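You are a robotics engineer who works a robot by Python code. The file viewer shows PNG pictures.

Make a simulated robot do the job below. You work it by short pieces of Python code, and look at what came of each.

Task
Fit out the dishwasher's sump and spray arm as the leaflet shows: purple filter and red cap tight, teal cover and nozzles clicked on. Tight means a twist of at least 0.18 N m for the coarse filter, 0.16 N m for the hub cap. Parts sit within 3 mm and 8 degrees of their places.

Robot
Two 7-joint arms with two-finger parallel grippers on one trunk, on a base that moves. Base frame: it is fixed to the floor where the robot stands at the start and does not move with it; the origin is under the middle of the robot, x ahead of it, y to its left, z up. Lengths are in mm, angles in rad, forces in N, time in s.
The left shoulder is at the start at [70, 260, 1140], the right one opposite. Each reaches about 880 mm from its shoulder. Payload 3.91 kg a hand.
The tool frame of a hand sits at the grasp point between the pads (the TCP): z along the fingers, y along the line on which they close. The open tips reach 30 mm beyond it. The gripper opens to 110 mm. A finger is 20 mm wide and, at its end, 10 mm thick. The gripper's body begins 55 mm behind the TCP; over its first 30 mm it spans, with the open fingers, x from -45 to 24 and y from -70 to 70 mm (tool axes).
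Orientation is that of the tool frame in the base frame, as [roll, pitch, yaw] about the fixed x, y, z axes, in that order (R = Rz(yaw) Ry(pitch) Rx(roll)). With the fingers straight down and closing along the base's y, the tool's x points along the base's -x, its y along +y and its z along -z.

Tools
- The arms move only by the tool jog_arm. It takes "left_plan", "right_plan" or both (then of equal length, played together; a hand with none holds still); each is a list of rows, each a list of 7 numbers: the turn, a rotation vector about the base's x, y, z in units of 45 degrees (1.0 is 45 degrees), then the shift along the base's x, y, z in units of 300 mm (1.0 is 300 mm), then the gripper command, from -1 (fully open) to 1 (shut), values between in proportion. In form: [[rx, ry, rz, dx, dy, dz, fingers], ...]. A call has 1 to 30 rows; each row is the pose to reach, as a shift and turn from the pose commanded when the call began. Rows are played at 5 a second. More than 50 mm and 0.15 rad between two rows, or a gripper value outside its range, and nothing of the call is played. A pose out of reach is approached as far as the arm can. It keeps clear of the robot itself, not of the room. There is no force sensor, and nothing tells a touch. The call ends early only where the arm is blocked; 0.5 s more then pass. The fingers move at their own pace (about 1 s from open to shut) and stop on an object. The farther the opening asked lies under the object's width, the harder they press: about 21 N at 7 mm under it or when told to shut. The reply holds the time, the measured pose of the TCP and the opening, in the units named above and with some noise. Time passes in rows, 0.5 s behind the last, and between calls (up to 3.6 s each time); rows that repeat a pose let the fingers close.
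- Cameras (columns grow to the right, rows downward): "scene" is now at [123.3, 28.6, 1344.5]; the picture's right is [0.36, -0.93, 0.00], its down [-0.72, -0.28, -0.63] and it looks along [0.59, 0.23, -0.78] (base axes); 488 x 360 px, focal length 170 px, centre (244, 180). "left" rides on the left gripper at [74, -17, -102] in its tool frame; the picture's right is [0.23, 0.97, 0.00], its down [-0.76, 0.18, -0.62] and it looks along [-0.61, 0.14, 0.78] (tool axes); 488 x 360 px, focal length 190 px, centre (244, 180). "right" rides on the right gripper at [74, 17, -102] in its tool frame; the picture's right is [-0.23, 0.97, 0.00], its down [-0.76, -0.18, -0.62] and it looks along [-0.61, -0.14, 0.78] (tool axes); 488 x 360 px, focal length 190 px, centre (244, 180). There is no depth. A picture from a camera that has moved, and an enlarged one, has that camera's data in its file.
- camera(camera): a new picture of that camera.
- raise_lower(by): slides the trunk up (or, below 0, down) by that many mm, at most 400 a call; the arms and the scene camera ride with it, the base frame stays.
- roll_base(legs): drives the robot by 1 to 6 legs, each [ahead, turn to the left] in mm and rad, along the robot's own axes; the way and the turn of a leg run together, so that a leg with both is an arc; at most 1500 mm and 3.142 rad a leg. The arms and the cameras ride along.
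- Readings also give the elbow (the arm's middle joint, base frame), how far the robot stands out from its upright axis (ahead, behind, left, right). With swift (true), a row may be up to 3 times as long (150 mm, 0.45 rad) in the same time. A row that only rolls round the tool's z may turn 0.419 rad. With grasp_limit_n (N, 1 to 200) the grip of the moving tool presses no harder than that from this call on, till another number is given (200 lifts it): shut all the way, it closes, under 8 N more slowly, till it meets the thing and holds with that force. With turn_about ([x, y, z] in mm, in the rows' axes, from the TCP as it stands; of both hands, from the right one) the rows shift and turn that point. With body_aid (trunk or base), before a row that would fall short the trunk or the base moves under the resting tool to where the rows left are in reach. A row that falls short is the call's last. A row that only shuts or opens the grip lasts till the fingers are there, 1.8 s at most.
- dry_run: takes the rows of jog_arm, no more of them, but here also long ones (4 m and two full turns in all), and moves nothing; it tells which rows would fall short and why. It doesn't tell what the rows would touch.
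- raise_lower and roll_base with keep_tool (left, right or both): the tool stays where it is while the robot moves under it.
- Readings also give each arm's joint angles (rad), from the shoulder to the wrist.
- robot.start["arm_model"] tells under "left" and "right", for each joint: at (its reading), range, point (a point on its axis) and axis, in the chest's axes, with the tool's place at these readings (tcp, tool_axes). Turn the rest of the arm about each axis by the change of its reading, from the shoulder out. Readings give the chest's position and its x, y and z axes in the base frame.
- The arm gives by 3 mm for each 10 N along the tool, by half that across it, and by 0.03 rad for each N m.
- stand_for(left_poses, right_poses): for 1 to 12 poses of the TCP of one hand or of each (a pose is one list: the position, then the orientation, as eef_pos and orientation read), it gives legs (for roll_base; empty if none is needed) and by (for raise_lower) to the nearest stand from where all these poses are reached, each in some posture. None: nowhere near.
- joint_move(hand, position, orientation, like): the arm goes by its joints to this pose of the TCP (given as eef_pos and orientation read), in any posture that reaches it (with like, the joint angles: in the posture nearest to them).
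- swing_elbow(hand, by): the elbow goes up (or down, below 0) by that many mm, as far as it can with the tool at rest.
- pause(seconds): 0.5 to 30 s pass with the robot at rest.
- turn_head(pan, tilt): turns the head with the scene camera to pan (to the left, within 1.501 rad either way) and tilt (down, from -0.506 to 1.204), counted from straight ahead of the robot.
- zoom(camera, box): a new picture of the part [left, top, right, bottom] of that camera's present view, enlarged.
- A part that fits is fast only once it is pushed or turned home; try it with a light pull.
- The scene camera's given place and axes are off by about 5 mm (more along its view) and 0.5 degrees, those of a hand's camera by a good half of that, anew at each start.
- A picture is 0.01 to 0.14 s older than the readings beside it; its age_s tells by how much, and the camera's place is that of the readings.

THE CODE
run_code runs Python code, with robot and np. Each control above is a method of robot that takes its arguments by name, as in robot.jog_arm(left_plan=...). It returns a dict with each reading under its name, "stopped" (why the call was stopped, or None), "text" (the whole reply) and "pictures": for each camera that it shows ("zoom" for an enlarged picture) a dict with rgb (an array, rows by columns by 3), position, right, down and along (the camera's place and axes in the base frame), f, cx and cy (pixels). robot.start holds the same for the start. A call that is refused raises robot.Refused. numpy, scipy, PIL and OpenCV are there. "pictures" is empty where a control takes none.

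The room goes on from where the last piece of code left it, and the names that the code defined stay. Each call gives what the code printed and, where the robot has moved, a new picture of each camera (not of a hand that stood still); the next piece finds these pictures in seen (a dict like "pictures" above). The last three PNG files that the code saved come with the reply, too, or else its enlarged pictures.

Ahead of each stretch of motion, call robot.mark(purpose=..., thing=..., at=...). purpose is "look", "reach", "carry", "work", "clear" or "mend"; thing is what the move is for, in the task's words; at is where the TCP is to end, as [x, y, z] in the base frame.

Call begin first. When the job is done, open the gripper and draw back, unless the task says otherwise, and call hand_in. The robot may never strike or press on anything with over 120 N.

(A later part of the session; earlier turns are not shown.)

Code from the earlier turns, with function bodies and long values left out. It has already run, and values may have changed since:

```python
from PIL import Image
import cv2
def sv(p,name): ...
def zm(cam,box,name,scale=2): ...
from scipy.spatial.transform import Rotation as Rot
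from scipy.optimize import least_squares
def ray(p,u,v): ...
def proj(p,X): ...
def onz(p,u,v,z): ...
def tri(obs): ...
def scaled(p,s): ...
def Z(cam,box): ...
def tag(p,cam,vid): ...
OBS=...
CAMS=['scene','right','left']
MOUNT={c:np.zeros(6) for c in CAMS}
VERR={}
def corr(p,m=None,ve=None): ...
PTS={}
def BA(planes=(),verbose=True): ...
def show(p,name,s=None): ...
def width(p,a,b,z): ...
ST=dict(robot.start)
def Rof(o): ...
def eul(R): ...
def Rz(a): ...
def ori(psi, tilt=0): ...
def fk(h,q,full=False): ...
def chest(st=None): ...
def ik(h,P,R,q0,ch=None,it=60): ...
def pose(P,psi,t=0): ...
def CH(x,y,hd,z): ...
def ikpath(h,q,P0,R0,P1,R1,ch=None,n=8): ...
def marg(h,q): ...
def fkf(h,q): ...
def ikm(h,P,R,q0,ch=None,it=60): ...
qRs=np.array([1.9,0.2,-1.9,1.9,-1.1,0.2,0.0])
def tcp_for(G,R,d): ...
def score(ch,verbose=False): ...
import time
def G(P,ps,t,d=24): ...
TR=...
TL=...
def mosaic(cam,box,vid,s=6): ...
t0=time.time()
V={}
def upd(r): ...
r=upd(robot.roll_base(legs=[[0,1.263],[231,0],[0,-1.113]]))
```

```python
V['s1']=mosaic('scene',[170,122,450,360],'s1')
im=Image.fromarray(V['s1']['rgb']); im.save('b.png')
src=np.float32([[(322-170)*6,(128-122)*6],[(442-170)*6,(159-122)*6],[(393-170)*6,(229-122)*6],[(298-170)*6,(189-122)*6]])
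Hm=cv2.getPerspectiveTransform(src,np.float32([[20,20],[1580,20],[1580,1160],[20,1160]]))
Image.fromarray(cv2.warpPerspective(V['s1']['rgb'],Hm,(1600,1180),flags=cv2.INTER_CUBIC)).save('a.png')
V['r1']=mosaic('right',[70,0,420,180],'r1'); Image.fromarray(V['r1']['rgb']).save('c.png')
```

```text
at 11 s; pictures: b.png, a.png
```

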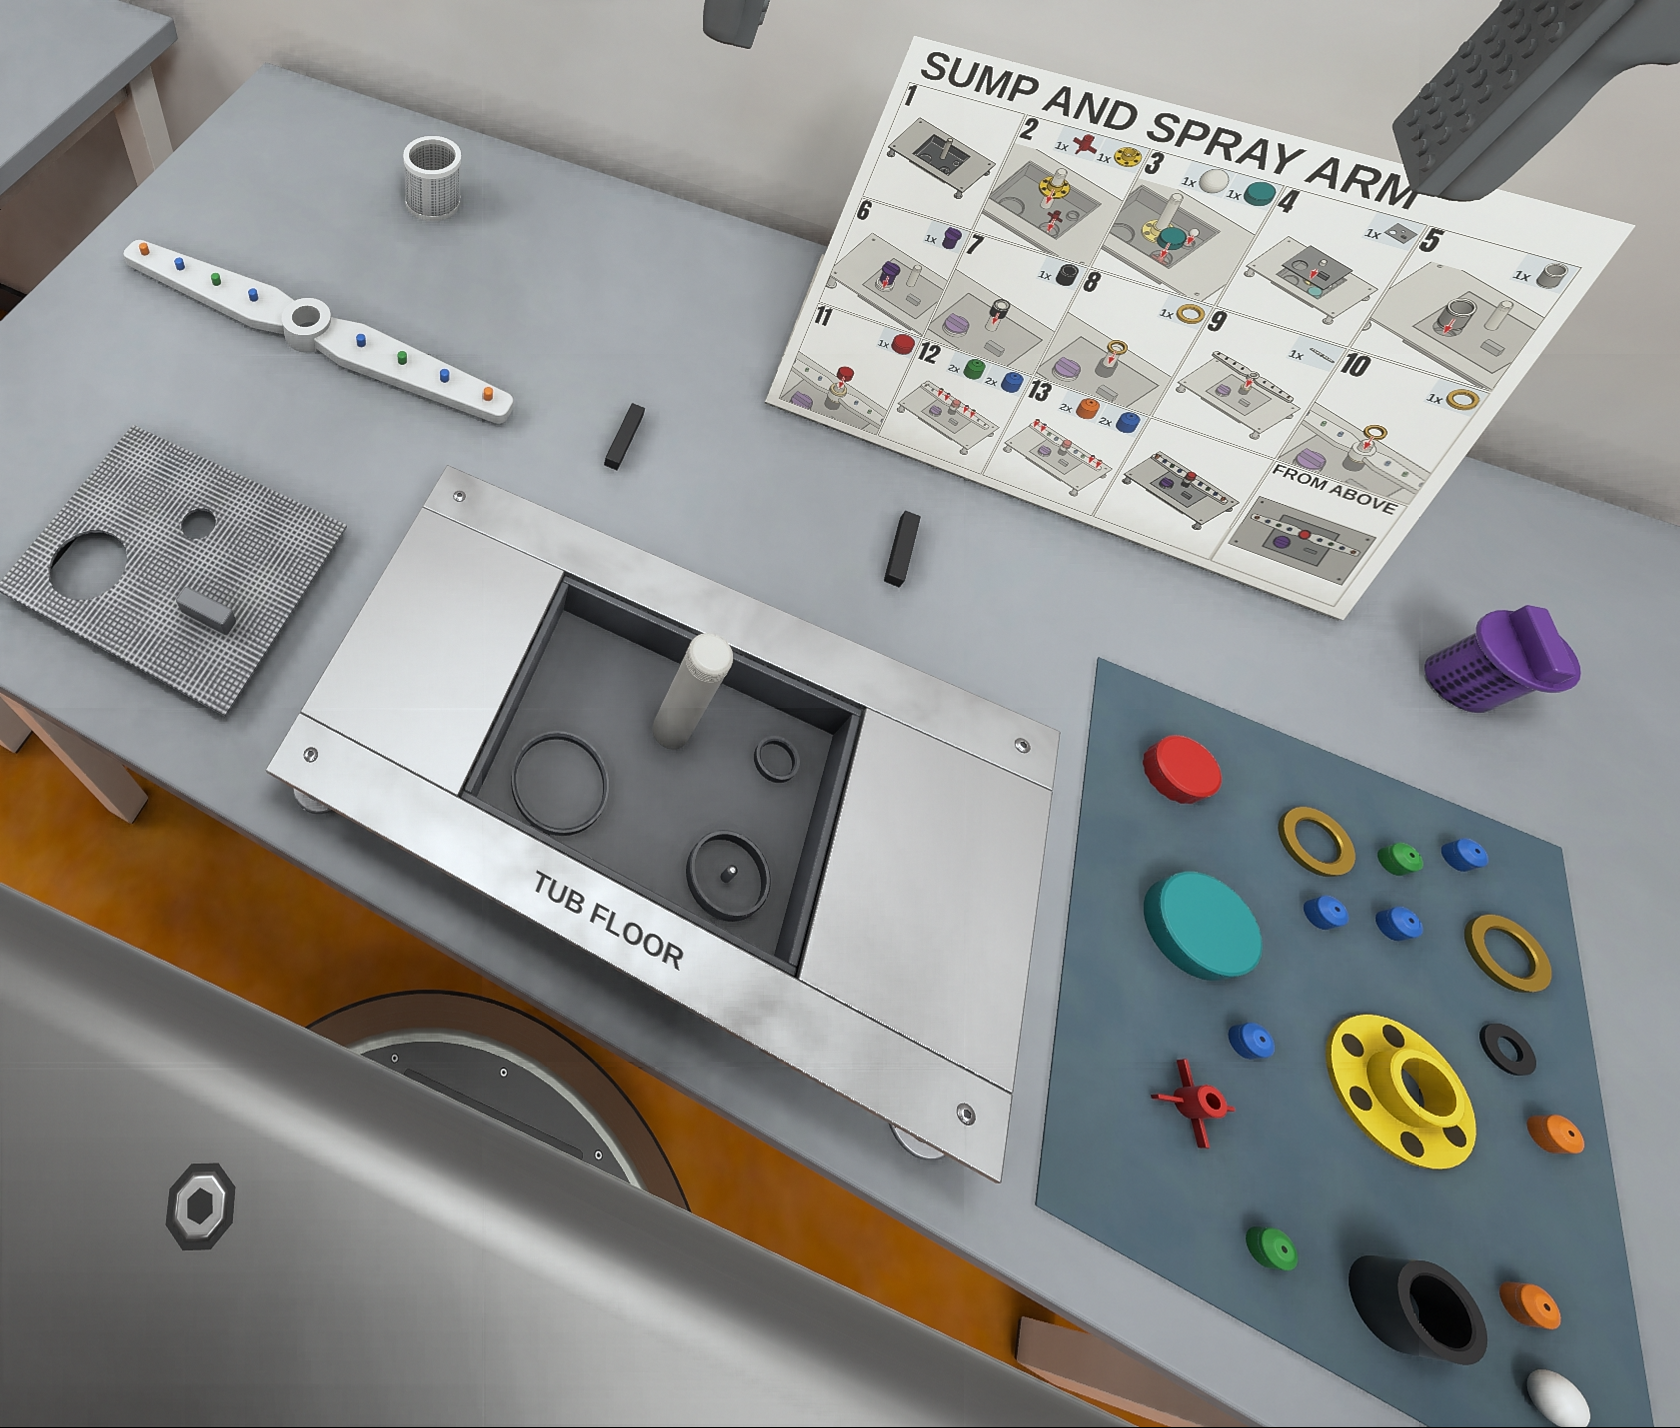

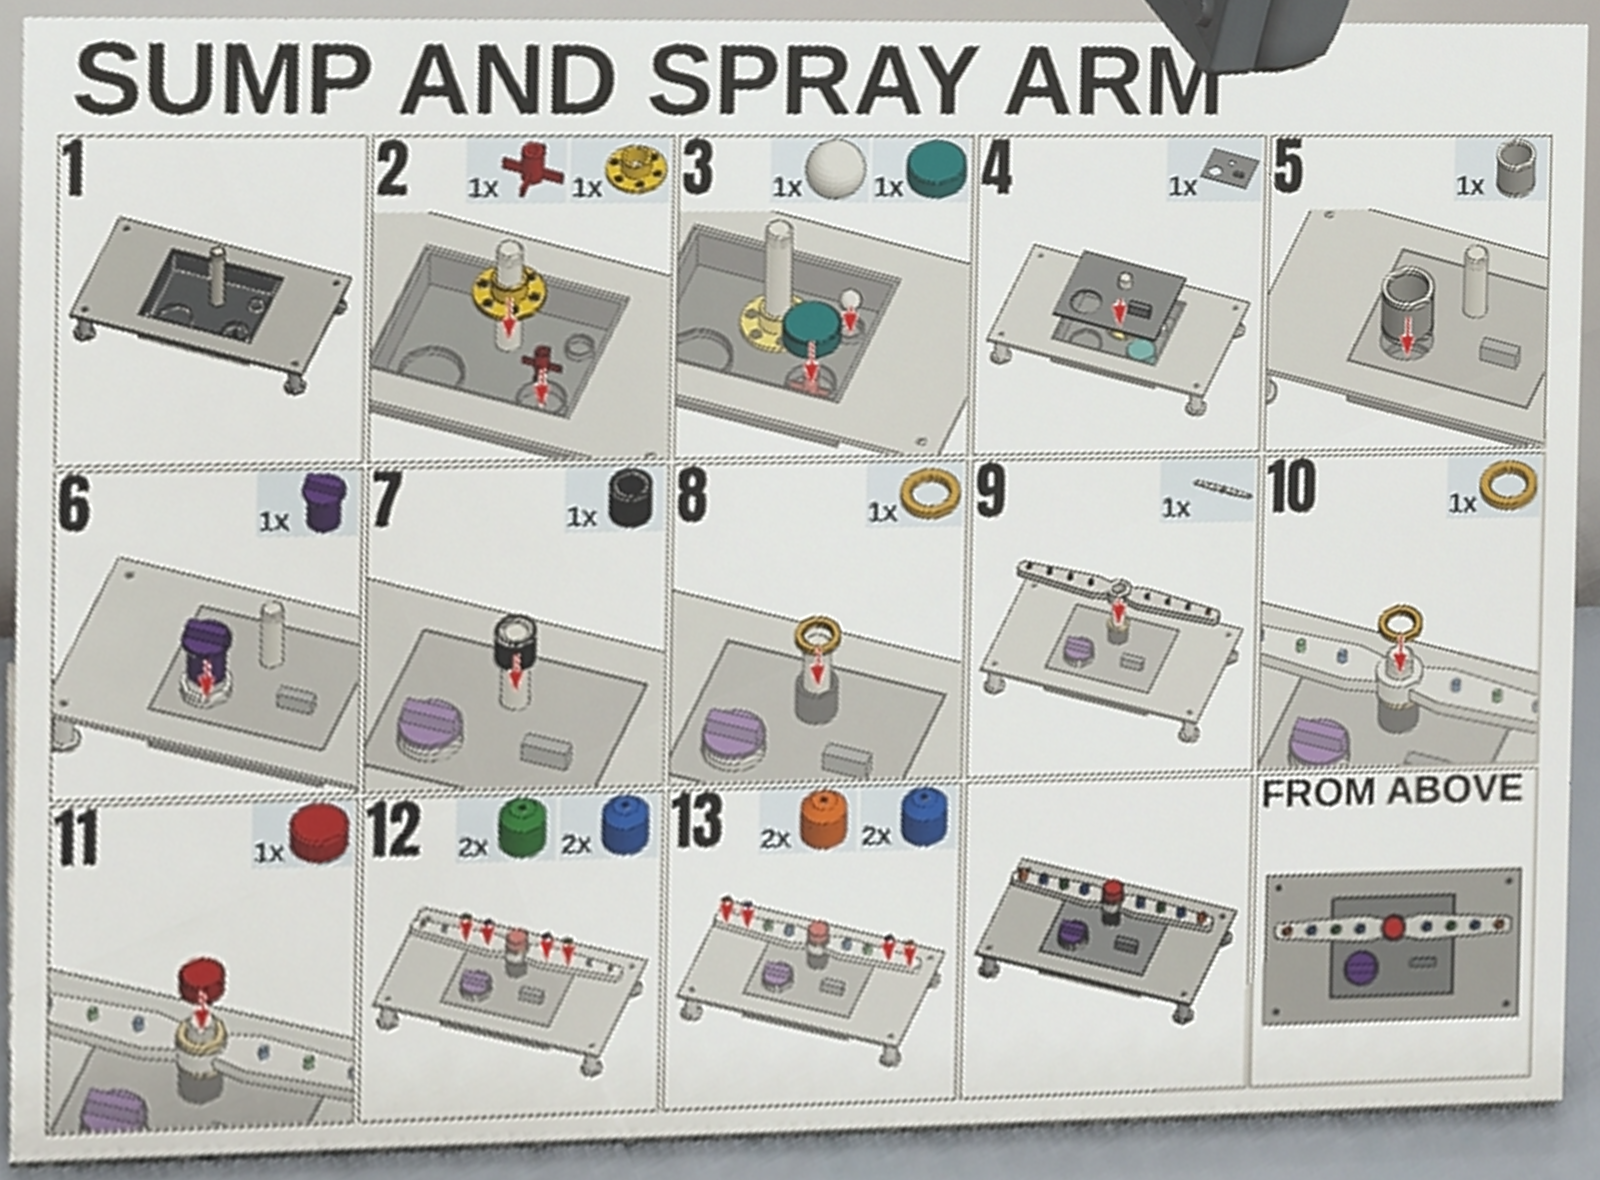

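```python
from scipy.ndimage import map_coordinates, gaussian_filter1d
def sample(p,uv):
    im=p.get('_f')
    if im is None: im=p['_f']=cv2.GaussianBlur(p['rgb'].astype(np.float32),(0,0),0.8)
    return np.stack([map_coordinates(im[...,k],[uv[...,1]-.5,uv[...,0]-.5],order=1,mode='nearest') for k in range(3)],-1)
def inside(p,uv,m=4):
    H,W=p['rgb'].shape[:2]; return (uv[...,0]>m)&(uv[...,0]<W-m)&(uv[...,1]>m)&(uv[...,1]<H-m)
def circ3(c,r,a): return np.stack([c[0]+r*np.cos(a),c[1]+r*np.sin(a),np.full(len(a),c[2])],-1)
def onzv(p,uv,z):
    uv=np.asarray(uv,float); d=p['along']+np.outer((uv[:,0]-p['cx'])/p['f'],p['right'])+np.outer((uv[:,1]-p['cy'])/p['f'],p['down'])
    return p['position']+d*((z-p['position'][2])/d[:,2])[:,None]
def mmpx(p,X): return float((np.asarray(X)-p['position'])@p['along']/p['f'])
def edges(p,c,r,search=2.0,pol=0,arc=(0,360),n=72,dr=0.6,w=0.5,cor=True,minS=2.0):
    """edge points of a level circle; pol=+1: brighter inside, -1: darker inside, 0: any colour change"""
    q=corr(p) if cor else p; a=np.radians(np.linspace(arc[0],arc[1],n,endpoint=False)); s=mmpx(q,c)
    step=max(s*0.4,0.03); L=search+dr+w+3*step+0.3; t=np.arange(-L,L+1e-6,step)
    XY=np.stack([c[0]+np.outer(np.cos(a),r+t),c[1]+np.outer(np.sin(a),r+t),np.full((n,len(t)),c[2])],-1)
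    uv=proj(q,XY); I=sample(p,uv); ok=inside(p,uv).all(1)
    g=np.gradient(I,axis=1)*s/step
    S=np.linalg.norm(g,axis=2)/1.73 if pol==0 else np.maximum(-pol*g.mean(2),0)
    S[~ok]=0; Sn=np.sqrt(S)
    gs=np.arange(-search,search+1e-6,max(step,search/14)); best=(-1,)
    for d in np.arange(-dr,dr+1e-6,max(step,dr/4,1e-3)):
        off=gs[:,None,None]*np.cos(a)+gs[None,:,None]*np.sin(a)+d
        idx=np.clip(np.round((off+L)/step).astype(int),0,len(t)-1)
        sc_=Sn[np.arange(n),idx].sum(-1); i,j=np.unravel_index(sc_.argmax(),sc_.shape)
        if sc_[i,j]>best[0]: best=(sc_[i,j],off[i,j])
    pts=[]
    for k in range(n):
        m=np.where(np.abs(t-best[1][k])<max(w,2.2*step))[0]
        if len(m)<3 or not ok[k]: continue
        i=m[S[k,m].argmax()]
        if i in(m[0],m[-1]) or S[k,i]<minS: continue
        y0,y1,y2=S[k,i-1:i+2]; dd=0.5*(y0-y2)/(y0-2*y1+y2-1e-9)
        pts.append(proj(q,circ3(c,r+t[i]+dd*step,a[k:k+1]))[0])
    return np.array(pts).reshape(-1,2)
def cfit(p,pts,z,r=None,cor=True):
    X=onzv(corr(p) if cor else p,pts,z)[:,:2]; c0=X.mean(0); r0=np.linalg.norm(X-c0,axis=1).mean()
    s=least_squares(lambda x:np.linalg.norm(X-x[:2],axis=1)-(r or x[2]),np.r_[c0,r or r0],loss='cauchy',f_scale=0.12)
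    return s.x, float(np.median(np.abs(s.fun))), len(pts)
def dot(p,X,rad=2.5,bright=False,search=2.5):
    q=corr(p); s=mmpx(q,X); uv=proj(q,X)
    if not inside(p,uv,(rad+search)/s+2): return None
    R=int((rad+search)/s)+2; u0,v0=int(uv[0]),int(uv[1])
    I=p['rgb'][v0-R:v0+R+1,u0-R:u0+R+1].astype(np.float32).max(2)
    if bright: I=255-p['rgb'][v0-R:v0+R+1,u0-R:u0+R+1].astype(np.float32).min(2)
    if I.shape!=(2*R+1,2*R+1): return None
    sg=max(rad*0.35/s,0.8); D=cv2.GaussianBlur(I,(0,0),sg*2)-cv2.GaussianBlur(I,(0,0),sg)
    yy,xx=np.mgrid[-R:R+1,-R:R+1]; D[np.hypot(xx,yy)>search/s]=-1e9
    j,i=np.unravel_index(D.argmax(),D.shape); cy,cx=j-R,i-R
    for _ in range(3):
        rr=np.hypot(xx-cx,yy-cy); m=rr<rad/s; ring=(rr<rad/s*1.1)&(rr>rad/s*.8)
        bg=np.median(I[ring]); lo=np.percentile(I[m],2)
        if bg-lo<25: return None
        W=np.clip((bg-I)/(bg-lo)*2-0.5,0,1)*m; cx=(W*xx).sum()/W.sum(); cy=(W*yy).sum()/W.sum()
    return np.array([u0+cx+.5,v0+cy+.5])
def crop(p,X,half,size=400,marks=(),circs=(),pts=()):
    q=corr(p); uv=proj(q,X); R=half/mmpx(q,X); k=size/(2*R)
    M=np.array([[k,0,-(uv[0]-R)*k+.5*k-.5],[0,k,-(uv[1]-R)*k+.5*k-.5]])
    im=cv2.warpAffine(p['rgb'].astype(np.uint8),M,(size,size),flags=cv2.INTER_CUBIC).copy()
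    T=lambda u:((np.asarray(u)-uv+R)*k-.5)
    for m in marks:
        a=T(proj(q,m)); cv2.drawMarker(im,tuple(int(round(x)) for x in a),(255,0,255),cv2.MARKER_CROSS,9,1)
    for c,r in circs:
        for a in T(proj(q,circ3(c,r,np.linspace(0,6.283,48,endpoint=False)))): cv2.circle(im,(int(a[0]*16),int(a[1]*16)),12,(0,255,255),-1,cv2.LINE_AA,4)
    for a in pts:
        a=T(a); cv2.circle(im,(int(a[0]*16),int(a[1]*16)),16,(255,0,255),-1,cv2.LINE_AA,4)
    return im
def sheet(ims,name,cols=4):
    ims=list(ims); 
    while len(ims)%cols: ims.append(np.zeros_like(ims[0]))
    Image.fromarray(np.vstack([np.hstack(ims[i:i+cols]) for i in range(0,len(ims),cols)])).save(name)
sheet([crop(V[v],PTS[n],22,260,marks=[PTS[n]]) for v in ('s0','r0','s1','r1') for n in ('b1','b4','o1','imp','pipe','sFL')],'a.png',6)
```

```text
at 11 s; pictures: a.png
```

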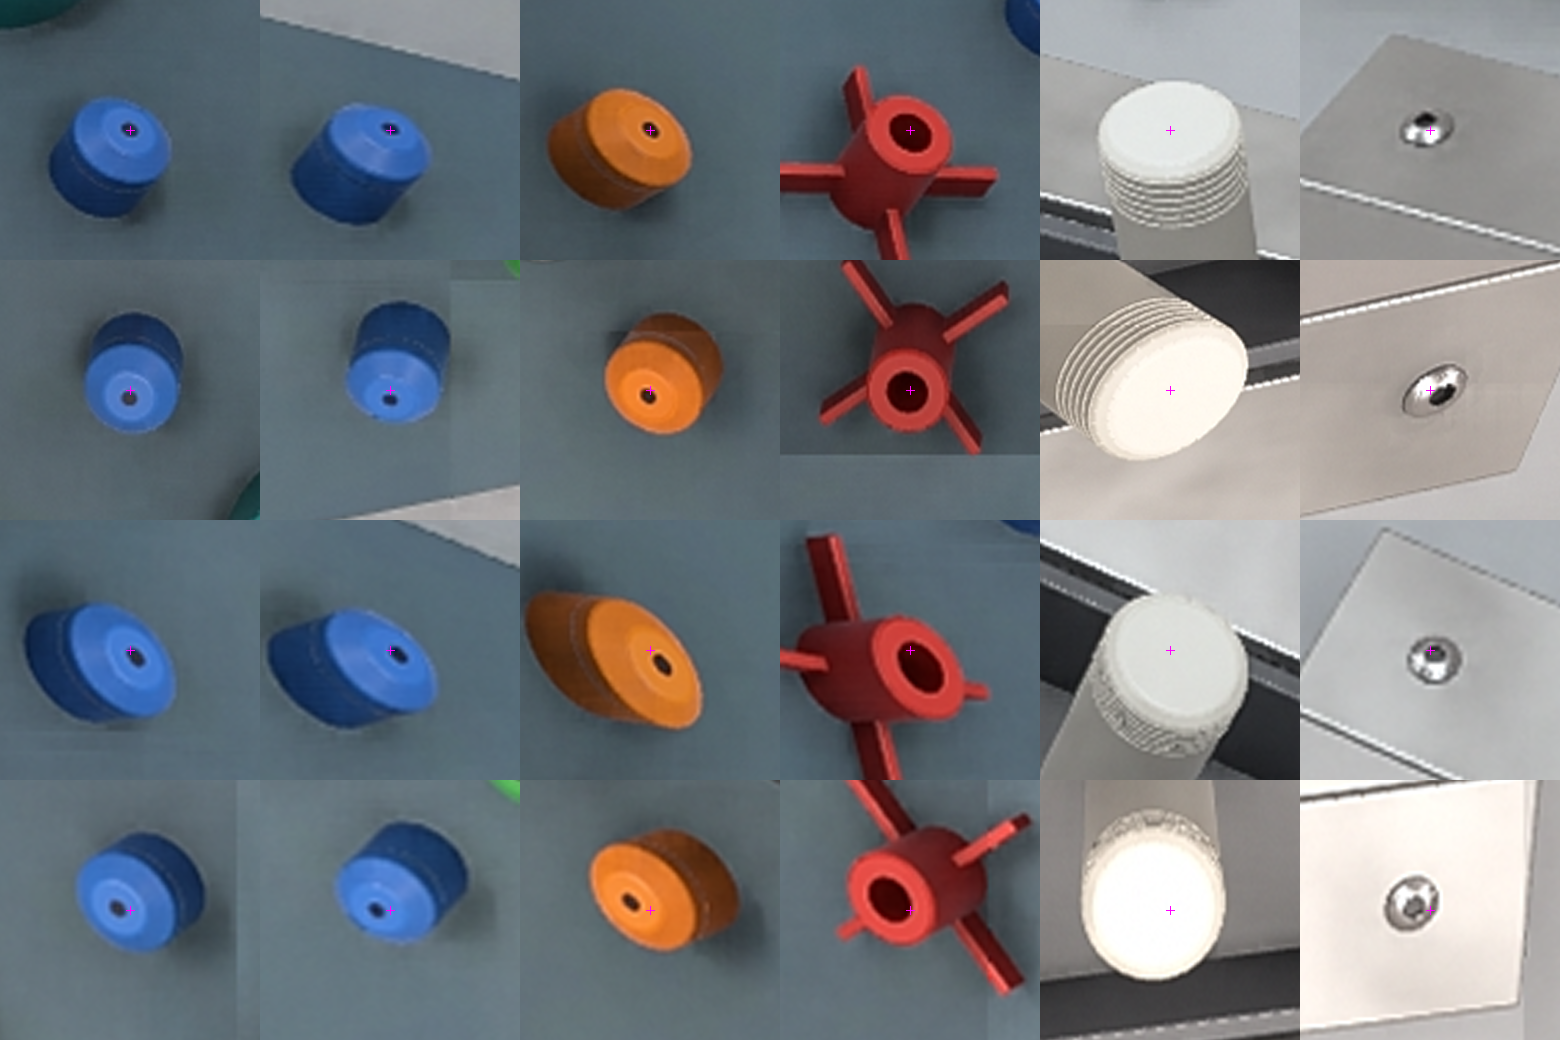

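```python
DOBS={}   # name -> {vid:(view,uv,sig)}
COBS={}   # (name,k) -> {vid:(view,pts)}
RAD={}    # (name,k) -> radius ; centre is PTS[name]
STAND0={'s0','r0','l0'}; SERR=np.zeros(3)
_corr0=corr
def corr(p,m=None,ve=None,se=None):
    if m is None: m=MOUNT[p['cam']]
    if ve is None: ve=VERR.get(p.get('vid'),np.zeros(6))
    if '_R' not in p:
        R=np.stack([p['right'],p['down'],p['along']],1);U,_,Vt=np.linalg.svd(R);p['_R']=U@Vt
    R=p['_R']; pos=p['position']+R@(m[:3]+ve[:3])
    w=(m[3:6]+ve[3:6])*1e-3;K=np.array([[0,-w[2],w[1]],[w[2],0,-w[0]],[-w[1],w[0],0]])
    R2=R@(np.eye(3)+K+K@K/2)
    if p.get('vid') in STAND0:
        if se is None: se=SERR
        a=se[2]*1e-3;Q=np.array([[np.cos(a),-np.sin(a),0],[np.sin(a),np.cos(a),0],[0,0,1]]);pos=Q@pos+[se[0],se[1],0];R2=Q@R2
    return dict(position=pos,right=R2[:,0],down=R2[:,1],along=R2[:,2],f=p['f'],cx=p['cx'],cy=p['cy'])
C=corr
from scipy.sparse import lil_matrix
def BA2(verbose=True,planes=None):
    global SERR
    planes=PLANES2 if planes is None else planes
    names=sorted(set(DOBS)|{k[0] for k in COBS}); cks=list(COBS)
    blocks=[('d',n,p,np.array([uv]),sg) for n,o in DOBS.items() for (p,uv,sg) in o.values()]+[('c',k,p,pts,1.0) for k,o in COBS.items() for (p,pts) in o.values()]
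    vids=sorted({b[2]['vid'] for b in blocks}); vi={v:21+6*i for i,v in enumerate(vids)}
    o=21+6*len(vids); ni={n:o+3*i for i,n in enumerate(names)}; o+=3*len(names); ri={k:o+i for i,k in enumerate(cks)}
    x=np.concatenate([MOUNT[c] for c in CAMS]+[SERR]+[VERR.get(v,np.zeros(6)) for v in vids]+[PTS[n] for n in names]+[[RAD[k] for k in cks]])
    N=len(x); pri=np.r_[[3,3,6,6,6,6],[2,2,3,3.5,3.5,3.5]*2,[2,2,3],np.tile([.35,.35,.35,1,1,1],len(vids))]
    def res(b,y):
        p=b[2]; q=corr(p,y[0:6],y[6:12],y[12:15])
        if b[0]=='d': return (proj(q,y[15:18])-b[3][0])/b[4]
        X=onzv(q,b[3],y[17]); return (np.hypot(X[:,0]-y[15],X[:,1]-y[16])-y[18])/np.hypot(mmpx(q,y[15:18]),0.1)*0.45
    for it in range(6):
        H=np.zeros((N,N));g=np.zeros(N);info={}
        H[np.arange(len(pri)),np.arange(len(pri))]+=1/pri**2;g[:len(pri)]+=x[:len(pri)]/pri**2
        for n in names: H[ni[n]+2,ni[n]+2]+=1e-3
        for b in blocks:
            n=b[1] if b[0]=='d' else b[1][0]; ci=6*CAMS.index(b[2]['cam'])
            idx=np.r_[ci:ci+6,vi[b[2]['vid']]:vi[b[2]['vid']]+6,18:21,ni[n]:ni[n]+3]
            if b[0]=='c': idx=np.r_[idx,ri[b[1]]]
            y=x[idx];r=res(b,y);J=np.zeros((len(r),len(idx)))
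            for j in range(len(idx)):
                if 6<=j<12: J[:,j]=J[:,j-6];continue
                if 12<=j<15 and b[2]['vid'] not in STAND0: continue
                y2=y.copy();y2[j]+=1e-3;J[:,j]=(res(b,y2)-r)/1e-3
            w=1/(1+(r/(1.5 if b[0]=='d' else .5)/(3 if it<2 else 1))**2)
            H[np.ix_(idx,idx)]+=J.T@(w[:,None]*J);g[idx]+=J.T@(w*r)
            info.setdefault(b[1],[]).append((b[2]['vid'],round(float(np.median(np.abs(r))),1)))
        for pl in planes:
            id_=[ni[n]+2 for n in pl if n in ni]
            if len(id_)>1: A=(np.eye(len(id_))-1/len(id_))/0.1**2;H[np.ix_(id_,id_)]+=A;g[id_]+=A@x[id_]
        for grp in CONC:
            for d in (0,1):
                id_=[ni[n]+d for n in grp if n in ni]
                if len(id_)>1: A=(np.eye(len(id_))-1/len(id_))/0.05**2;H[np.ix_(id_,id_)]+=A;g[id_]+=A@x[id_]
        x=x-np.linalg.solve(H+1e-9*np.eye(N),g)
    sd=np.sqrt(np.diag(np.linalg.inv(H+1e-9*np.eye(N))))
    for i,c in enumerate(CAMS): MOUNT[c]=x[6*i:6*i+6].copy()
    SERR=x[18:21].copy()
    for v in vids: VERR[v]=x[vi[v]:vi[v]+6].copy()
    for n in names: PTS[n]=x[ni[n]:ni[n]+3].copy()
    for k in cks: RAD[k]=float(x[ri[k]])
    for i,c in enumerate(CAMS): print(c,MOUNT[c],sd[6*i:6*i+6])
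    print('stand0',SERR)
    if verbose:
        for k,v in info.items():
            n=k if isinstance(k,str) else k[0]
            if verbose is True or n in verbose: print(k,PTS[n],sd[ni[n]:ni[n]+3],round(RAD[k],2) if k in RAD else '',' '.join(f'{a}:{b}' for a,b in v))
    return info
NOZ=['b1','b2','b3','b4','g1','g2','o1','o2']
PLANES2=[['b1','b2','b3','b4','g1','g2'],['o1','o2'],['w1','w2'],['y0','y1','y2','y3','y4'],['c1','c2','c3','c4'],['sFL','sFR','sNL','sNR']]
CONC=[['pump','pin']]
for n,a,b in (('pump',(839,862),(728,874)),('seat',(903,765),(777,758)),('fring',(666,808),(560,782)),('hub',(440,440),(306,315)),('bw',(1629,934),(1509,1048)),('y0',(1476,947),(1353,1045)),('y1',(1481,991),(1361,1098)),('y2',(1529,1022),(1412,1144)),('y3',(1571,1009),(1456,1137)),('mH',(160,676),(88,565)),('purp',(1657,567),(1548,644))):
    PTS[n],e=tri([(C(V['s0']),*a),(C(V['s1']),*b)]);print(n,PTS[n],e)
def adddots(v,names,rad=2.6,search=4.5,sig=0.6):
    for n in names:
        uv=dot(V[v],PTS[n],rad=rad,search=search)
        if uv is not None: DOBS.setdefault(n,{})[v]=(V[v],uv,sig)
for v in ('s0','r0','s1','r1'):
    adddots(v,NOZ); adddots(v,['y0','y1','y2'],rad=7,sig=0.8)
for n in ('c1','c2','c3','c4','pipe','sFL','sFR','sNL','sNR','pegR4','pegR3','pegR2','pegR1','pegL2','pegL3','pegL4','m1','m2','m3'):
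    for p,u,v in OBS[n]: DOBS.setdefault(n,{})[p['vid']]=(p,np.array([u,v]),1.8)
for n,uv in dict(c1=(565,572),c2=(460,794),c3=(799,977),c4=(866,708),pipe=(710,655),sFL=(459,496),sFR=(1022,745),sNL=(310,754),sNR=(966,1114),pegR4=(488,394),pegR3=(445,376),pegR2=(402,357),pegR1=(361,340),pegL2=(216,279),pegL3=(180,263),pegL4=(144,248),m2=(133,426),m3=(348,523)).items():
    DOBS[n]['s1']=(V['s1'],np.array(uv)+.5,1.2)
info=BA2()
```

```text
pump [387.55 180.5  868.82] [1.1 1.1]
seat [467.47 173.89 862.88] [0. 0.]
fring [389.54 289.77 862.86] [0.3 0.3]
hub [641.7  641.1  859.26] [0.9 0.9]
bw [ 512.2  -232.93  846.95] [0.3 0.3]
y0 [ 471.48 -154.01  850.82] [0.2 0.2]
y1 [ 446.97 -158.26  849.12] [0.4 0.4]
y2 [ 437.05 -181.29  849.91] [0.2 0.2]
y3 [ 450.23 -199.95  852.97] [0.2 0.2]
mH [369.18 654.65 853.68] [0.4 0.4]
purp [ 735.55 -221.31  921.54] [0.7 0.7]
scene [-0.8  -1.91  4.37 -8.7   3.3   3.89] [1.52 1.5  2.1  2.01 2.14 2.1 ]
right [ 0.35  0.93 -0.11 -5.04  1.66  2.05] [1.5  1.46 2.01 2.1  2.07 2.05]
left [-0.61 -1.8  -0.99  2.62 -0.71 -2.94] [1.54 1.46 2.1  2.51 2.24 2.18]
stand0 [-0.88 -0.34 -0.77]
b1 [ 449.93 -104.95  857.23] [2.31 2.92 2.57]  s0:0.1 r0:0.2 s1:0.2 r1:0.1
b2 [ 541.57 -142.15  857.23] [2.49 3.11 2.57]  s0:0.1 r0:0.0 s1:0.1 r1:0.1
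b3 [ 555.18 -180.37  857.23] [2.56 3.27 2.57]  s0:0.1 r0:0.0 s1:0.1 r1:0.2
b4 [ 617.37 -217.77  857.23] [2.75 3.48 2.57]  s0:0.1 r0:0.1 s1:0.2 r1:0.2
g1 [ 358.1  -116.88  857.23] [2.27 2.93 2.57]  s0:0.2 r0:0.2 s1:0.3 r1:0.3
g2 [ 595.98 -182.59  857.23] [2.65 3.31 2.57]  s0:0.1 r0:0.0 s1:0.2 r1:0.2
o1 [ 394.23 -229.65  857.07] [2.44 3.44 2.76]  s0:0.1 r0:0.1 s1:0.2 r1:0.1
o2 [ 480.09 -249.39  857.07] [2.57 3.57 2.76]  s0:0.1 r0:0.1 s1:0.0 r1:0.2
y0 [ 474.9  -155.97  845.49] [2.44 3.16 2.68]  s0:0.1 r0:0.0 s1:0.0 r1:0.1
y1 [ 449.61 -159.3   845.49] [2.41 3.16 2.68]  s0:0.1 r0:0.0 s1:0.1 r1:0.0
y2 [ 439.89 -182.77  845.49] [2.42 3.25 2.68]  s0:0.1 r0:0.1 s1:0.3 r1:0.1
c1 [504.76 341.96 900.69] [2.15 1.9  2.28]  s0:0.1 r0:0.8 l0:0.1 s1:0.6
c2 [344.41 338.95 900.68] [2.02 1.87 2.28]  s0:0.4 r0:0.1 s1:1.2
c3 [347.71 136.82 900.67] [2.06 2.12 2.28]  s0:0.9 r0:0.2 s1:0.6
c4 [508.26 139.97 900.68] [2.2  2.22 2.28]  s0:0.0 l0:0.1 s1:0.2
pipe [455.79 239.85 984.23] [2.02 1.89 2.09]  s0:0.9 r0:0.1 l0:0.2 s1:0.8
sFL [523.37 431.05 900.29] [2.21 1.87 2.32]  s0:0.2 r0:0.3 l0:0.3 s1:0.4
sFR [530.33  51.38 900.29] [2.3  2.51 2.32]  s0:0.1 r0:0.3 l0:0.2 s1:0.2
sNL [323.53 428.71 900.29] [2.06 1.88 2.32]  s0:0.3 r0:0.2 s1:0.0
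sNR [329.86  47.84 900.29] [2.13 2.4  2.32]  s0:0.6 r0:0.4 s1:0.1
pegR4 [639.15 464.17 861.82] [2.66 2.05 2.9 ]  s0:0.1 r0:0.3 l0:0.3 s1:0.3
pegR3 [639.02 504.2  861.69] [2.72 2.1  2.97]  s0:0.2 r0:0.3 l0:0.2 s1:0.3
pegR2 [639.74 545.   860.75] [2.78 2.19 3.05]  s0:0.2 r0:0.3 l0:0.1 s1:0.1
pegR1 [639.36 584.61 861.2 ] [2.84 2.3  3.11]  s0:0.2 r0:0.1 l0:0.3 s1:0.1
pegL2 [638.65 733.98 861.54] [3.28 3.17 3.63]  s0:0.1 l0:0.3 s1:0.2
pegL3 [639.34 774.49 860.96] [3.35 3.43 3.7 ]  s0:0.2 l0:0.2 s1:0.1
pegL4 [638.96 814.68 861.15] [3.42 3.69 3.76]  s0:0.1 l0:0.2 s1:0.1
m1 [324.72 702.33 853.46] [2.31 2.27 2.89]  s0:0.0 l0:0.0
m2 [482.58 704.33 853.81] [2.51 2.52 3.17]  s0:0.5 l0:0.8 s1:0.3
m3 [486.2  505.97 852.37] [2.33 1.98 2.85]  s0:0.2 l0:0.7 s1:1.7
at 11 s; pictures: none, as the robot has not moved
```

```python
def radial(p,c,rmax,n=120):
    a=np.linspace(0,2*np.pi,n,endpoint=False);t=np.arange(0.5,rmax,0.1)
    XY=np.stack([c[0]+np.outer(np.cos(a),t),c[1]+np.outer(np.sin(a),t),np.full((n,len(t)),c[2])],-1)
    I=sample(p,proj(corr(p),XY)).mean(2); g=np.median(np.gradient(I,axis=1),0)
    from scipy.signal import find_peaks
    pk,_=find_peaks(np.abs(g),height=np.abs(g).max()*.15,distance=5)
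    return [(round(float(t[i]),1),round(float(g[i]),1)) for i in pk]
def retri(n,obs): PTS[n],e=tri([(C(p),u,v) for p,u,v in obs]); return e
for n,a,b in (('pump',(839,862),(728,874)),('seat',(903,765),(777,758)),('fring',(666,808),(560,782)),('hub',(440,440),(306,315)),('bw',(1629,934),(1509,1048)),('mH',(160,676),(88,565)),('purp',(1657,567),(1548,644)),
   ('w1',(1456,785),(1318,840)),('w2',(1635,857),(1510,952)),('imp',(1325,999),(1214,1101)),('yel',(1540,965),(1426,1087)),('blk',(1534,1139),(1442,1312)),('teal',(1337,858),(1208,924)),('red',(1326,734),(1185,766)),('micro',(582,286),(432,155)),('mh',(294,630),(199,523)),('pin',(837,855),(733,869))):
    e=retri(n,[(V['s0'],*a),(V['s1'],*b)]); print(n,PTS[n],e,radial(V['s1'],PTS[n],36))
```

```text
pump [389.35 181.45 866.91] [1. 1.] [(0.9, -1.3), (21.4, 3.1), (22.5, -2.8)]
seat [469.48 174.81 861.1 ] [0. 0.] [(9.3, -0.5), (11.0, 2.6), (13.5, -1.1)]
fring [391.23 290.97 861.32] [0.2 0.2] [(26.7, -1.6), (27.2, -1.9), (28.2, 2.0), (29.4, 1.6), (30.3, -1.2), (31.2, -0.3)]
hub [643.4  642.47 859.  ] [0.8 0.8] [(10.8, 2.2), (12.0, 1.4), (12.6, 2.1), (13.2, 1.6), (20.7, -0.4), (21.6, -0.6), (22.2, -0.4)]
bw [ 515.01 -233.9   843.76] [0.1 0.1] [(3.2, -0.7), (4.0, -1.0), (4.9, -1.2), (5.5, -1.1), (12.6, 2.2), (14.1, 0.3), (15.0, 0.4)]
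mH [370.62 656.19 852.97] [0.2 0.2] [(23.1, -0.5), (27.6, 3.3), (30.3, -0.6), (31.3, 0.5)]
purp [ 738.52 -221.8   919.67] [0.3 0.3] [(0.6, -0.0), (1.1, -0.0), (3.6, -0.0), (5.6, -0.0), (6.6, -0.1), (7.2, -0.0), (8.1, -0.1), (8.8, -0.1), (9.3, -0.1), (10.3, -0.1), (10.8, -0.1), (11.3, -0.2), (12.6, -0.1), (13.2, -0.1), (13.9, -0.1), (14.9, -0.1), (15.9, -0.0), (17.5, -0.0), (20.6, 0.0), (21.5, 0.0), (22.4, 0.1), (23.3, 0.0), (24.6, 0.0), (25.4, 0.1), (26.1, 0.1), (27.7, 0.0), (28.6, 0.0), (30.2, 0.0), (30.8, 0.0), (31.5, 0.0), (33.4, 0.0)]
w1 [ 585.89 -139.32  845.41] [0.2 0.2] [(8.5, -0.5), (9.1, -0.6), (9.8, -0.8), (12.7, 2.5), (19.5, -3.0)]
w2 [ 571.09 -239.92  842.92] [0.2 0.2] [(9.8, -0.6), (13.0, 3.2), (19.3, -2.6), (19.8, -1.1)]
imp [404.56 -78.64 864.93] [0.2 0.2] [(3.6, 7.3), (6.5, -1.3)]
yel [ 466.18 -181.21  860.03] [0.1 0.1] [(11.9, 2.0), (12.6, 0.7), (13.1, 1.7), (16.8, -3.1)]
blk [ 363.79 -173.08  874.07] [0.1 0.1] [(12.3, 3.1), (13.1, 2.2), (18.1, 2.9)]
teal [497.75 -75.63 856.94] [0.3 0.3] [(24.7, -0.3), (25.9, -1.3), (27.2, -0.5), (27.7, -0.3)]
red [590.77 -59.06 853.75] [0.2 0.2] [(16.4, -0.3), (17.1, -0.4), (17.7, -0.5), (18.3, -0.4), (18.8, -0.2), (19.3, -0.2), (21.8, -0.1), (23.4, 0.1), (24.2, 0.1), (24.7, 0.1), (25.9, 0.1), (26.6, 0.1), (27.3, 0.2), (27.8, 0.1), (29.3, 0.1), (30.3, 0.1), (31.1, 0.1), (31.7, 0.1)]
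micro [841.66 626.12 894.06] [0.2 0.2] [(21.6, 4.9), (27.5, -2.6)]
mh [436.54 606.21 851.85] [0.2 0.2] [(12.6, 3.9), (15.5, 0.9), (18.5, 0.7), (21.2, 0.9), (24.9, 0.7), (27.9, 0.6)]
pin [389.9  181.34 874.73] [0.2 0.2] [(1.2, -10.8)]
at 11 s; pictures: none, as the robot has not moved
```

```python
CS={('pump',0):(21.0,-1),('pump',1):(23.5,1),('seat',0):(11,-1),('seat',1):(13.5,1),('fring',0):(28,-1),('fring',1):(30.5,1),('w1',0):(12.9,-1),('w1',1):(19.4,1),('w2',0):(12.9,-1),('w2',1):(19.4,1),
    ('imp',0):(3.6,-1),('imp',1):(6.7,1),('yel',0):(12.9,-1),('yel',1):(16.8,1),('blk',0):(12.9,-1),('blk',1):(18,0),('hub',0):(12.9,-1),('micro',0):(21.6,-1),('micro',1):(27.5,1),('mh',0):(13,-1),('mH',0):(28,-1)}
for k,(r_,_) in CS.items(): RAD.setdefault(k,r_)
def addcirc(v,keys,search=2.0,dr=0.5,minn=25,**kw):
    for k in keys:
        n=k[0]
        if not inside(V[v],proj(C(V[v]),PTS[n]),0): continue
        pts=edges(V[v],PTS[n],RAD[k],search=search,pol=CS[k][1],dr=dr,**kw)
        if len(pts)>=minn: COBS.setdefault(k,{})[v]=(V[v],pts[::2])
        elif k in COBS: COBS[k].pop(v,None)
matk=[k for k in CS if k[0] in('w1','w2','imp','yel','blk')]; sumpk=[k for k in CS if k[0] in('pump','seat','fring')]
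leftk=[k for k in CS if k[0] in('hub','micro','mh','mH')]
V['l1']=mosaic('left',[130,0,290,190],'l1')
for it in range(2):
    for v in ('s0','s1','r0','r1'): addcirc(v,matk+sumpk,search=2.0 if it==0 else 0.6)
    for v in ('s0','s1'): addcirc(v,leftk,search=2.0 if it==0 else 0.6)
    addcirc('l0',[('mh',0),('mH',0)],search=3 if it==0 else .6); addcirc('l1',leftk,search=4 if it==0 else .6); addcirc('r1',[('mh',0),('mH',0),('hub',0)],search=3 if it==0 else .6)
    info=BA2(verbose=[k[0] for k in CS] if it else False)
def ov(v,n,half=None,size=260):
    ks=[k for k in COBS if k[0]==n]
    return crop(V[v],PTS[n],half or (max(RAD[k] for k in ks)*1.5+4),size,marks=[PTS[n]],circs=[(PTS[n],RAD[k]) for k in ks])
sheet([ov(v,n) for v in ('s0','s1','r0','r1') for n in ('pump','seat','fring','imp','yel','w1')],'a.png',6)
```

```text
scene [-0.73 -1.81  4.87 -8.17  3.05  3.79] [1.46 1.4  2.02 1.8  1.98 2.04]
right [ 0.79  0.75 -0.2  -5.34  1.96  2.02] [1.43 1.41 1.95 1.87 1.95 1.98]
left [-0.98 -1.82 -1.46  3.3  -1.41 -3.19] [1.48 1.4  2.   2.16 2.01 2.06]
stand0 [-0.55  0.49 -0.7 ]
scene [-0.66 -2.    5.01 -8.25  2.74  3.89] [1.45 1.39 2.01 1.78 1.97 2.03]
right [ 0.73  0.61 -0.17 -5.58  2.38  2.14] [1.42 1.41 1.94 1.85 1.93 1.97]
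left [-0.93 -1.75 -1.51  3.36 -1.58 -2.94] [1.48 1.4  1.99 2.12 1.99 2.04]
stand0 [-0.39  0.57 -0.52]
('w1', 0) [ 585.1  -137.33  847.07] [2.38 2.76 2.32] 12.56 s0:0.3 s1:0.4 r0:0.4 r1:0.4
('w1', 1) [ 585.1  -137.33  847.07] [2.38 2.76 2.32] 19.52 s0:0.3 s1:0.2 r0:0.2 r1:0.1
('w2', 0) [ 569.34 -236.01  847.07] [2.48 3.08 2.32] 12.35 s0:0.4 s1:0.3 r0:0.3 r1:0.3
('w2', 1) [ 569.34 -236.01  847.07] [2.48 3.08 2.32] 19.49 s0:0.2 s1:0.2 r0:0.2 r1:0.1
('imp', 0) [404.84 -76.97 865.39] [2.16 2.5  2.2 ] 3.42 s0:0.1 s1:0.1 r0:0.1 r1:0.1
('imp', 1) [404.84 -76.97 865.39] [2.16 2.5  2.2 ] 6.67 s0:0.3 s1:0.3 r0:0.1 r1:0.2
('yel', 0) [ 465.25 -177.42  865.13] [2.31 2.81 2.28] 12.55 s0:0.1 s1:0.2 r0:0.2 r1:0.1
('yel', 1) [ 465.25 -177.42  865.13] [2.31 2.81 2.28] 16.91 s0:0.3 s1:0.3 r0:0.2 r1:0.2
('blk', 0) [ 364.52 -171.19  874.7 ] [2.26 2.76 2.25] 12.5 s0:0.2 s1:0.2 r0:0.2 r1:0.3
('blk', 1) [ 364.52 -171.19  874.7 ] [2.26 2.76 2.25] 17.96 s0:0.2 s1:0.3 r0:0.2 r1:0.2
('pump', 0) [389.87 182.07 869.31] [1.94 1.92 2.11] 20.86 s0:0.1 s1:0.0 r0:0.1 r1:0.0
('pump', 1) [389.87 182.07 869.31] [1.94 1.92 2.11] 22.57 s0:0.1 s1:0.1 r0:0.0 r1:0.0
('seat', 0) [469.91 175.43 862.78] [1.98 1.97 2.18] 11.27 s0:0.7 s1:0.4 r0:0.4 r1:0.3
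('seat', 1) [469.91 175.43 862.78] [1.98 1.97 2.18] 13.45 s0:0.1 s1:0.1 r0:0.3 r1:0.1
('fring', 0) [392.12 291.92 862.53] [1.91 1.77 2.18] 27.37 s0:0.4 s1:0.2 r0:0.3
('fring', 1) [392.12 291.92 862.53] [1.91 1.77 2.18] 30.43 s0:0.3 s1:0.1 r0:0.5 r1:0.1
('hub', 0) [639.41 640.62 862.46] [2.2  1.68 2.52] 12.08 s0:0.0 s1:0.1 l1:0.1 r1:0.1
('mh', 0) [435.72 605.35 854.61] [1.98 1.56 2.41] 12.84 s0:0.2 s1:0.1 l0:0.1 l1:0.1 r1:0.1
('mH', 0) [370.95 656.09 854.61] [1.99 1.56 2.43] 27.8 s0:0.1 s1:0.2 l0:0.2 l1:0.1 r1:0.1
('micro', 0) [838.64 624.53 898.24] [2.63 1.88 2.6 ] 21.72 s1:0.1 l1:0.1 s0:0.1
('micro', 1) [838.64 624.53 898.24] [2.63 1.88 2.6 ] 27.13 s1:0.0 l1:0.1 s0:0.1
at 11 s; pictures: a.png
```

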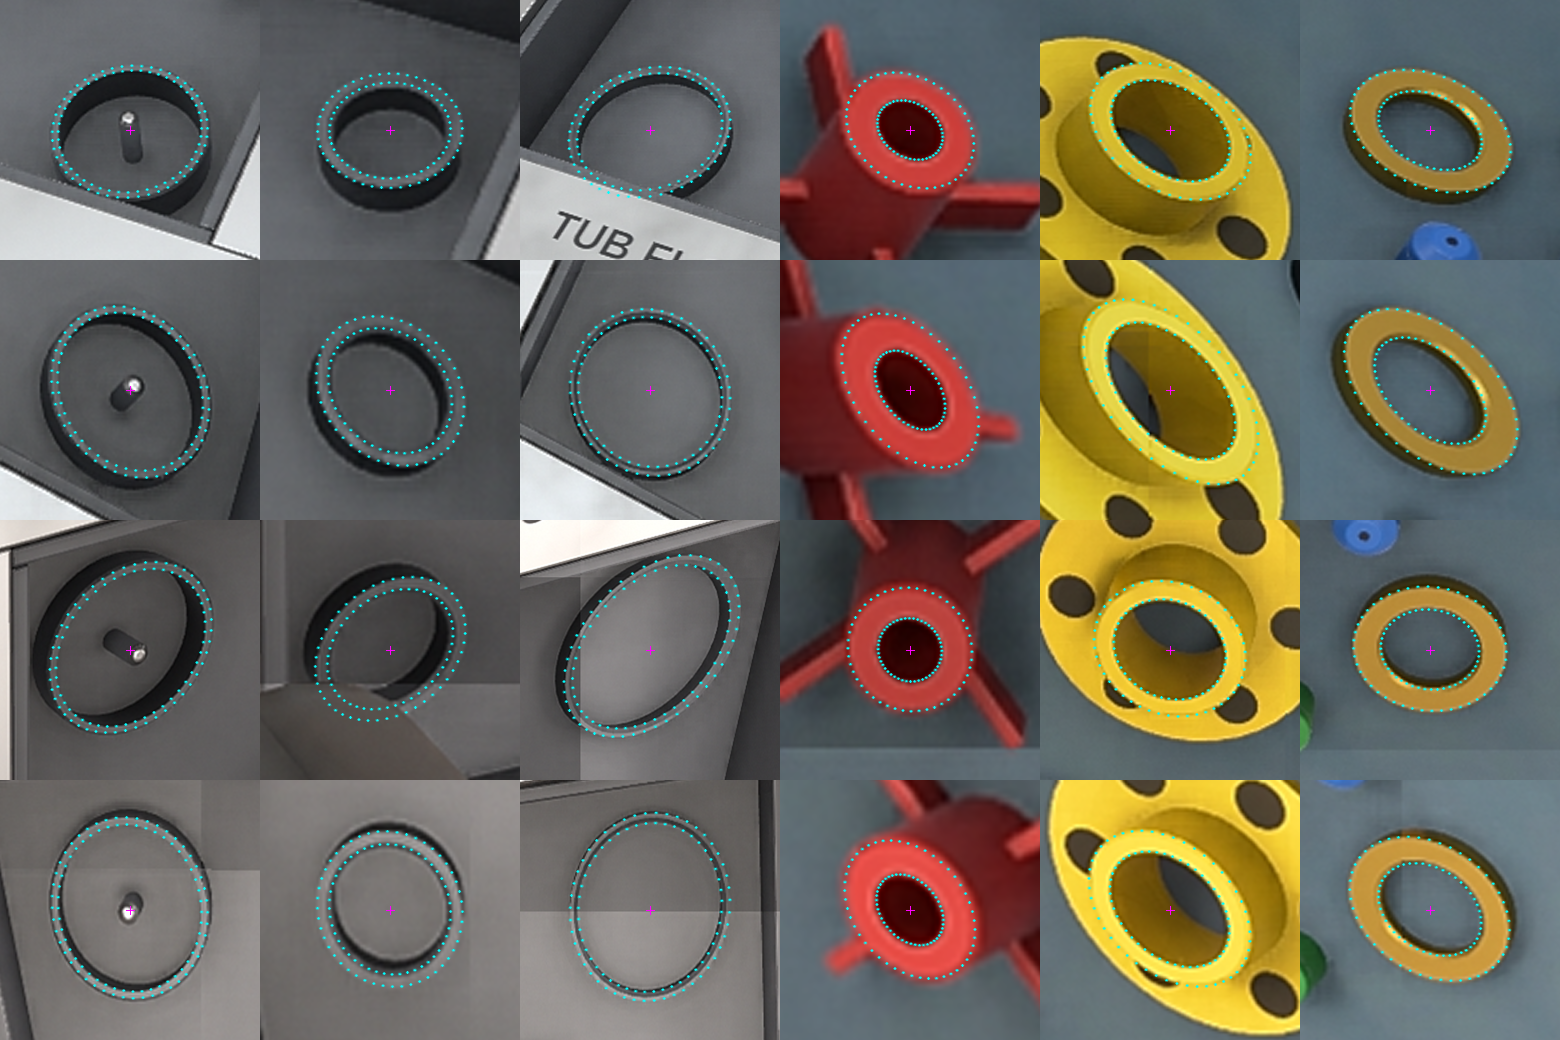

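```python
from scipy.ndimage import gaussian_filter1d
def psitilt(R,near):
    y=R[:,1]; psi=np.degrees(np.arctan2(y[0],-y[1])); psi+=360*round((near-psi)/360)
    return psi,np.degrees(np.arcsin(np.clip(R[2,0],-1,1)))
CMD={}
def sync(h,near,w=None):
    R=Rof(ST[h+'_orientation']); ps,t=psitilt(R,near)
    CMD[h]=dict(P=np.array(ST[h+'_eef_pos'],float),R=R,psi=ps,tilt=t,w=w if w is not None else CMD.get(h,{}).get('w',110))
sync('right',187);sync('left',187)
def W(P=None,psi=None,tilt=None,w=None,v=45,stop=False,hold=0,rv=0.14): return dict(P=P,psi=psi,tilt=tilt,w=w,v=v,stop=stop,hold=hold,rv=rv)
def plan(h,wps,smooth=0.7):
    c=CMD[h]; cur=np.r_[c['P'],c['psi'],c['tilt'],c['w']]; out=[]; seg=[cur.copy()]; ts=[0.]
    def flush():
        nonlocal seg,ts
        if len(seg)>1:
            T=ts[-1]; A=np.array(seg)
            if T<=1.01: out.append(A[-1].copy())
            else:
                pad=1.2*smooth; n=int(np.ceil(T+2*pad-1e-6)); k=(n-2*pad)/T
                tt=np.arange(-pad-3,n-pad+3.001,0.05); X=np.stack([np.interp(tt,np.array(ts)*k,A[:,j]) for j in range(6)],1)
                if smooth>0: X=gaussian_filter1d(X,smooth/0.05,axis=0,mode='nearest',truncate=2.0)
                for i in range(1,n+1): out.append(np.array([np.interp(i-pad,tt,X[:,j]) for j in range(6)]))
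                out[-1]=A[-1].copy()
        seg=[cur.copy()]; ts=[0.]
    for i,wp in enumerate(wps):
        nx=cur.copy()
        if wp['P'] is not None: nx[:3]=wp['P']
        for j,k in ((3,'psi'),(4,'tilt'),(5,'w')):
            if wp[k] is not None: nx[j]=wp[k]
        d=nx-cur; T=max(np.linalg.norm(d[:3])/wp['v'],np.radians(np.hypot(d[3],d[4]))/wp['rv'],1e-3)
        cur=nx; seg.append(cur.copy()); ts.append(ts[-1]+T)
        if wp['stop'] or wp['hold'] or i==len(wps)-1:
            flush()
            for _ in range(wp['hold']): out.append(cur.copy())
    return out
def torows(h,S,base=None):
    c=base or CMD[h]; rows=[]; prev=np.zeros(3)
    for s in S:
        v=Rot.from_matrix(ori(s[3],s[4])@c['R'].T).as_rotvec(); n=np.linalg.norm(v)
        if n>1e-6: v=min([v+2*np.pi*k*v/n for k in(-2,-1,0,1)],key=lambda a:np.linalg.norm(a-prev))
        prev=v; rows.append([float(a) for a in np.r_[v/(np.pi/4),(s[:3]-c['P'])/300,np.clip(1-s[5]/55,-1,1)]])
    return rows
def setcmd(h,s): CMD[h]=dict(P=s[:3].copy(),R=ori(s[3],s[4]),psi=s[3],tilt=s[4],w=s[5])
def status(h):
    c=CMD[h]; R=Rof(ST[h+'_orientation'])
    print(f"{h} t={ST['time']} cmd",c['P'],round(c['psi'],1),round(c['tilt'],1),'meas-cmd',np.array(ST[h+'_eef_pos'])-c['P'],'mrad',(Rot.from_matrix(R@c['R'].T).as_rotvec()*1000).round(0),'w',ST[h+'_gripper_width'],'q',np.array(ST[h+'_joint angles']),'elbow',np.round(ST[h+'_elbow']),'chest',ST['chest position'])
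def dry(h,wps,**kw):
    S=plan(h,wps,**kw); n=len(S)
    if n>30: S=[S[int(round(i))] for i in np.linspace(0,n-1,30)]
    r=robot.dry_run(**{h+'_plan':torows(h,S)}); print(n,'rows:',r['text']); return r
LOG=[]
def go(h,wps,smooth=0.7,quiet=False,**kw):
    S=plan(h,wps,smooth); nc=int(np.ceil(len(S)/30)); 
    for part in np.array_split(np.arange(len(S)),nc):
        Sp=[S[i] for i in part]
        r=upd(robot.jog_arm(**{h+'_plan':torows(h,Sp)},**kw)); setcmd(h,Sp[-1])
        LOG.append((h,Sp[-1].copy(),{k:v for k,v in ST.items() if k not in('pictures','arm_model')}))
        if r.get('stopped') or np.linalg.norm(np.array(ST[h+'_eef_pos'])-CMD[h]['P'])>12:
            print(r['text']); status(h); raise RuntimeError('fell short')
    if not quiet: status(h)
    return r
# blade heading
a=np.radians(np.arange(0,360,1.0))
for v in ('s1','r1','r0'):
    I=sample(V[v],proj(C(V[v]),circ3(np.r_[PTS['imp'][:2],849],15,a))); red=(I[:,0]-I[:,1]>70)&(I[:,0]>150)
    print(v,np.degrees(np.angle((red*np.exp(4j*a)).sum())/4))
print(CMD['right'])
for ps in (-50,0,40): print(ps,ikm('right',[405,-77,890],ori(ps),qRs),ikm('right',[390,182,900],ori(ps),qRs))
r=dry('right',[W([420,-60,1080],psi=40,w=40),W([405,-77,990],psi=10)])
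print(r.keys())
```

```text
s1 27.284284308992373
r1 18.25606336088567
r0 20.08379083280918
{'P': array([ 386.3,  242.5, 1444. ]), 'R': array([[-0.99, -0.12,  0.  ],
       [-0.12,  0.99, -0.  ],
       [-0.  , -0.  , -1.  ]]), 'psi': np.float64(186.9666779574299), 'tilt': np.float64(-0.11459155902616468), 'w': 110}
-50 (array([ 1.32,  0.96, -2.1 ,  2.29, -1.06, -0.58,  0.64]), np.float64(7.678178470939679e-10), array([ 434.41, -292.19, 1256.43])) (array([ 1.46,  0.02, -2.17,  2.13, -1.1 , -0.4 ,  1.47]), np.float64(3.8091397409633455e-11), array([ 541.53,   35.06, 1270.71]))
0 (array([ 1.32,  0.96, -2.1 ,  2.29, -1.06, -0.58, -0.23]), np.float64(7.647477176542598e-10), array([ 434.42, -292.18, 1256.41])) (array([ 1.46,  0.02, -2.17,  2.13, -1.1 , -0.4 ,  0.59]), np.float64(3.764905367728826e-11), array([ 541.53,   35.09, 1270.71]))
40 (array([ 1.32,  0.96, -2.1 ,  2.29, -1.06, -0.58, -0.93]), np.float64(7.815916492019194e-10), array([ 434.48, -292.14, 1256.49])) (array([ 1.46,  0.02, -2.17,  2.13, -1.1 , -0.4 , -0.11]), np.float64(3.9289316778255975e-11), array([ 541.53,   35.1 , 1270.71]))
24 rows: right hand would fall short: row 11, 12, 13, 14, 15, 16, 17, 18, 19, 20, 21, 22, 23, 24 (row 11: joint 4 at its end (1 is at the shoulder); short by 13.0 mm and 0.07 rad; another posture of the arm reaches the last pose; with body_aid the robot looks for a place from which the rows are in reach)
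dict_keys(['stopped', 'text', 'right hand would fall short', 'pictures'])
at 11 s; pictures: scene
```

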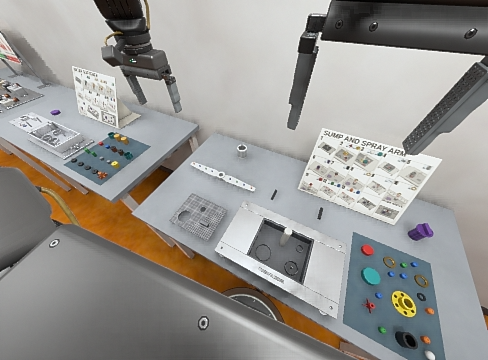

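```python
_dry=robot.dry_run
def dry(h,wps,**kw):
    S=plan(h,wps,**kw); n=len(S)
    if n>30: S=[S[int(round(i))] for i in np.linspace(0,n-1,30)]
    r=robot.dry_run(**{h+'_plan':torows(h,S)}); ok=not r.get(h+' hand would fall short') or 'none' in str(r.get(h+' hand would fall short')).lower()[:8]
    print(n,'rows:',r['text'][:420]); return ok
wp=[W([465,130,1160],psi=85,w=70,rv=.147),W([440,-30,1040],psi=10,w=40,rv=.147),W([405,-77,965],psi=-30,w=30,rv=.147)]
print(dry('right',wp))
Image.fromarray(crop(V['s0'],PTS['imp'],30)).save('a.png')
```

```text
28 rows: every row is in reach
True
at 11 s; pictures: scene, a.png
```

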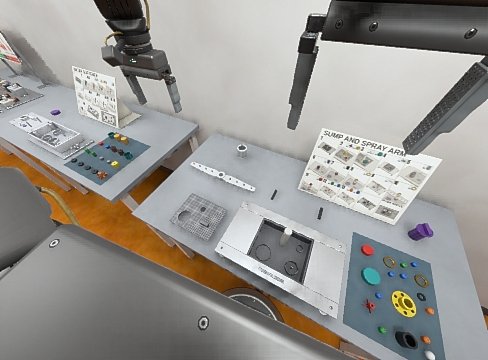

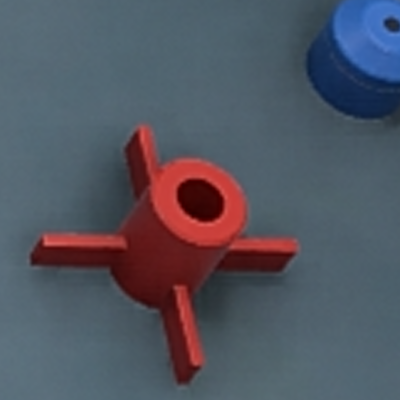

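```python
robot.mark(purpose='reach',thing='red impeller',at=[405,-77,886])
r=go('right',wp)
```

```text
right t=17.9 cmd [405. -77. 965.] -30.0 -0.1 meas-cmd [ 0.4 -2.9  1.7] mrad [-2. -2.  6.] w 30.0 q [ 1.7   0.93 -2.32  2.48 -1.07 -0.45  0.48] elbow [ 451. -287. 1336.] chest [69.5, 221.3, 1329.9]
at 18 s; pictures: scene, right
```

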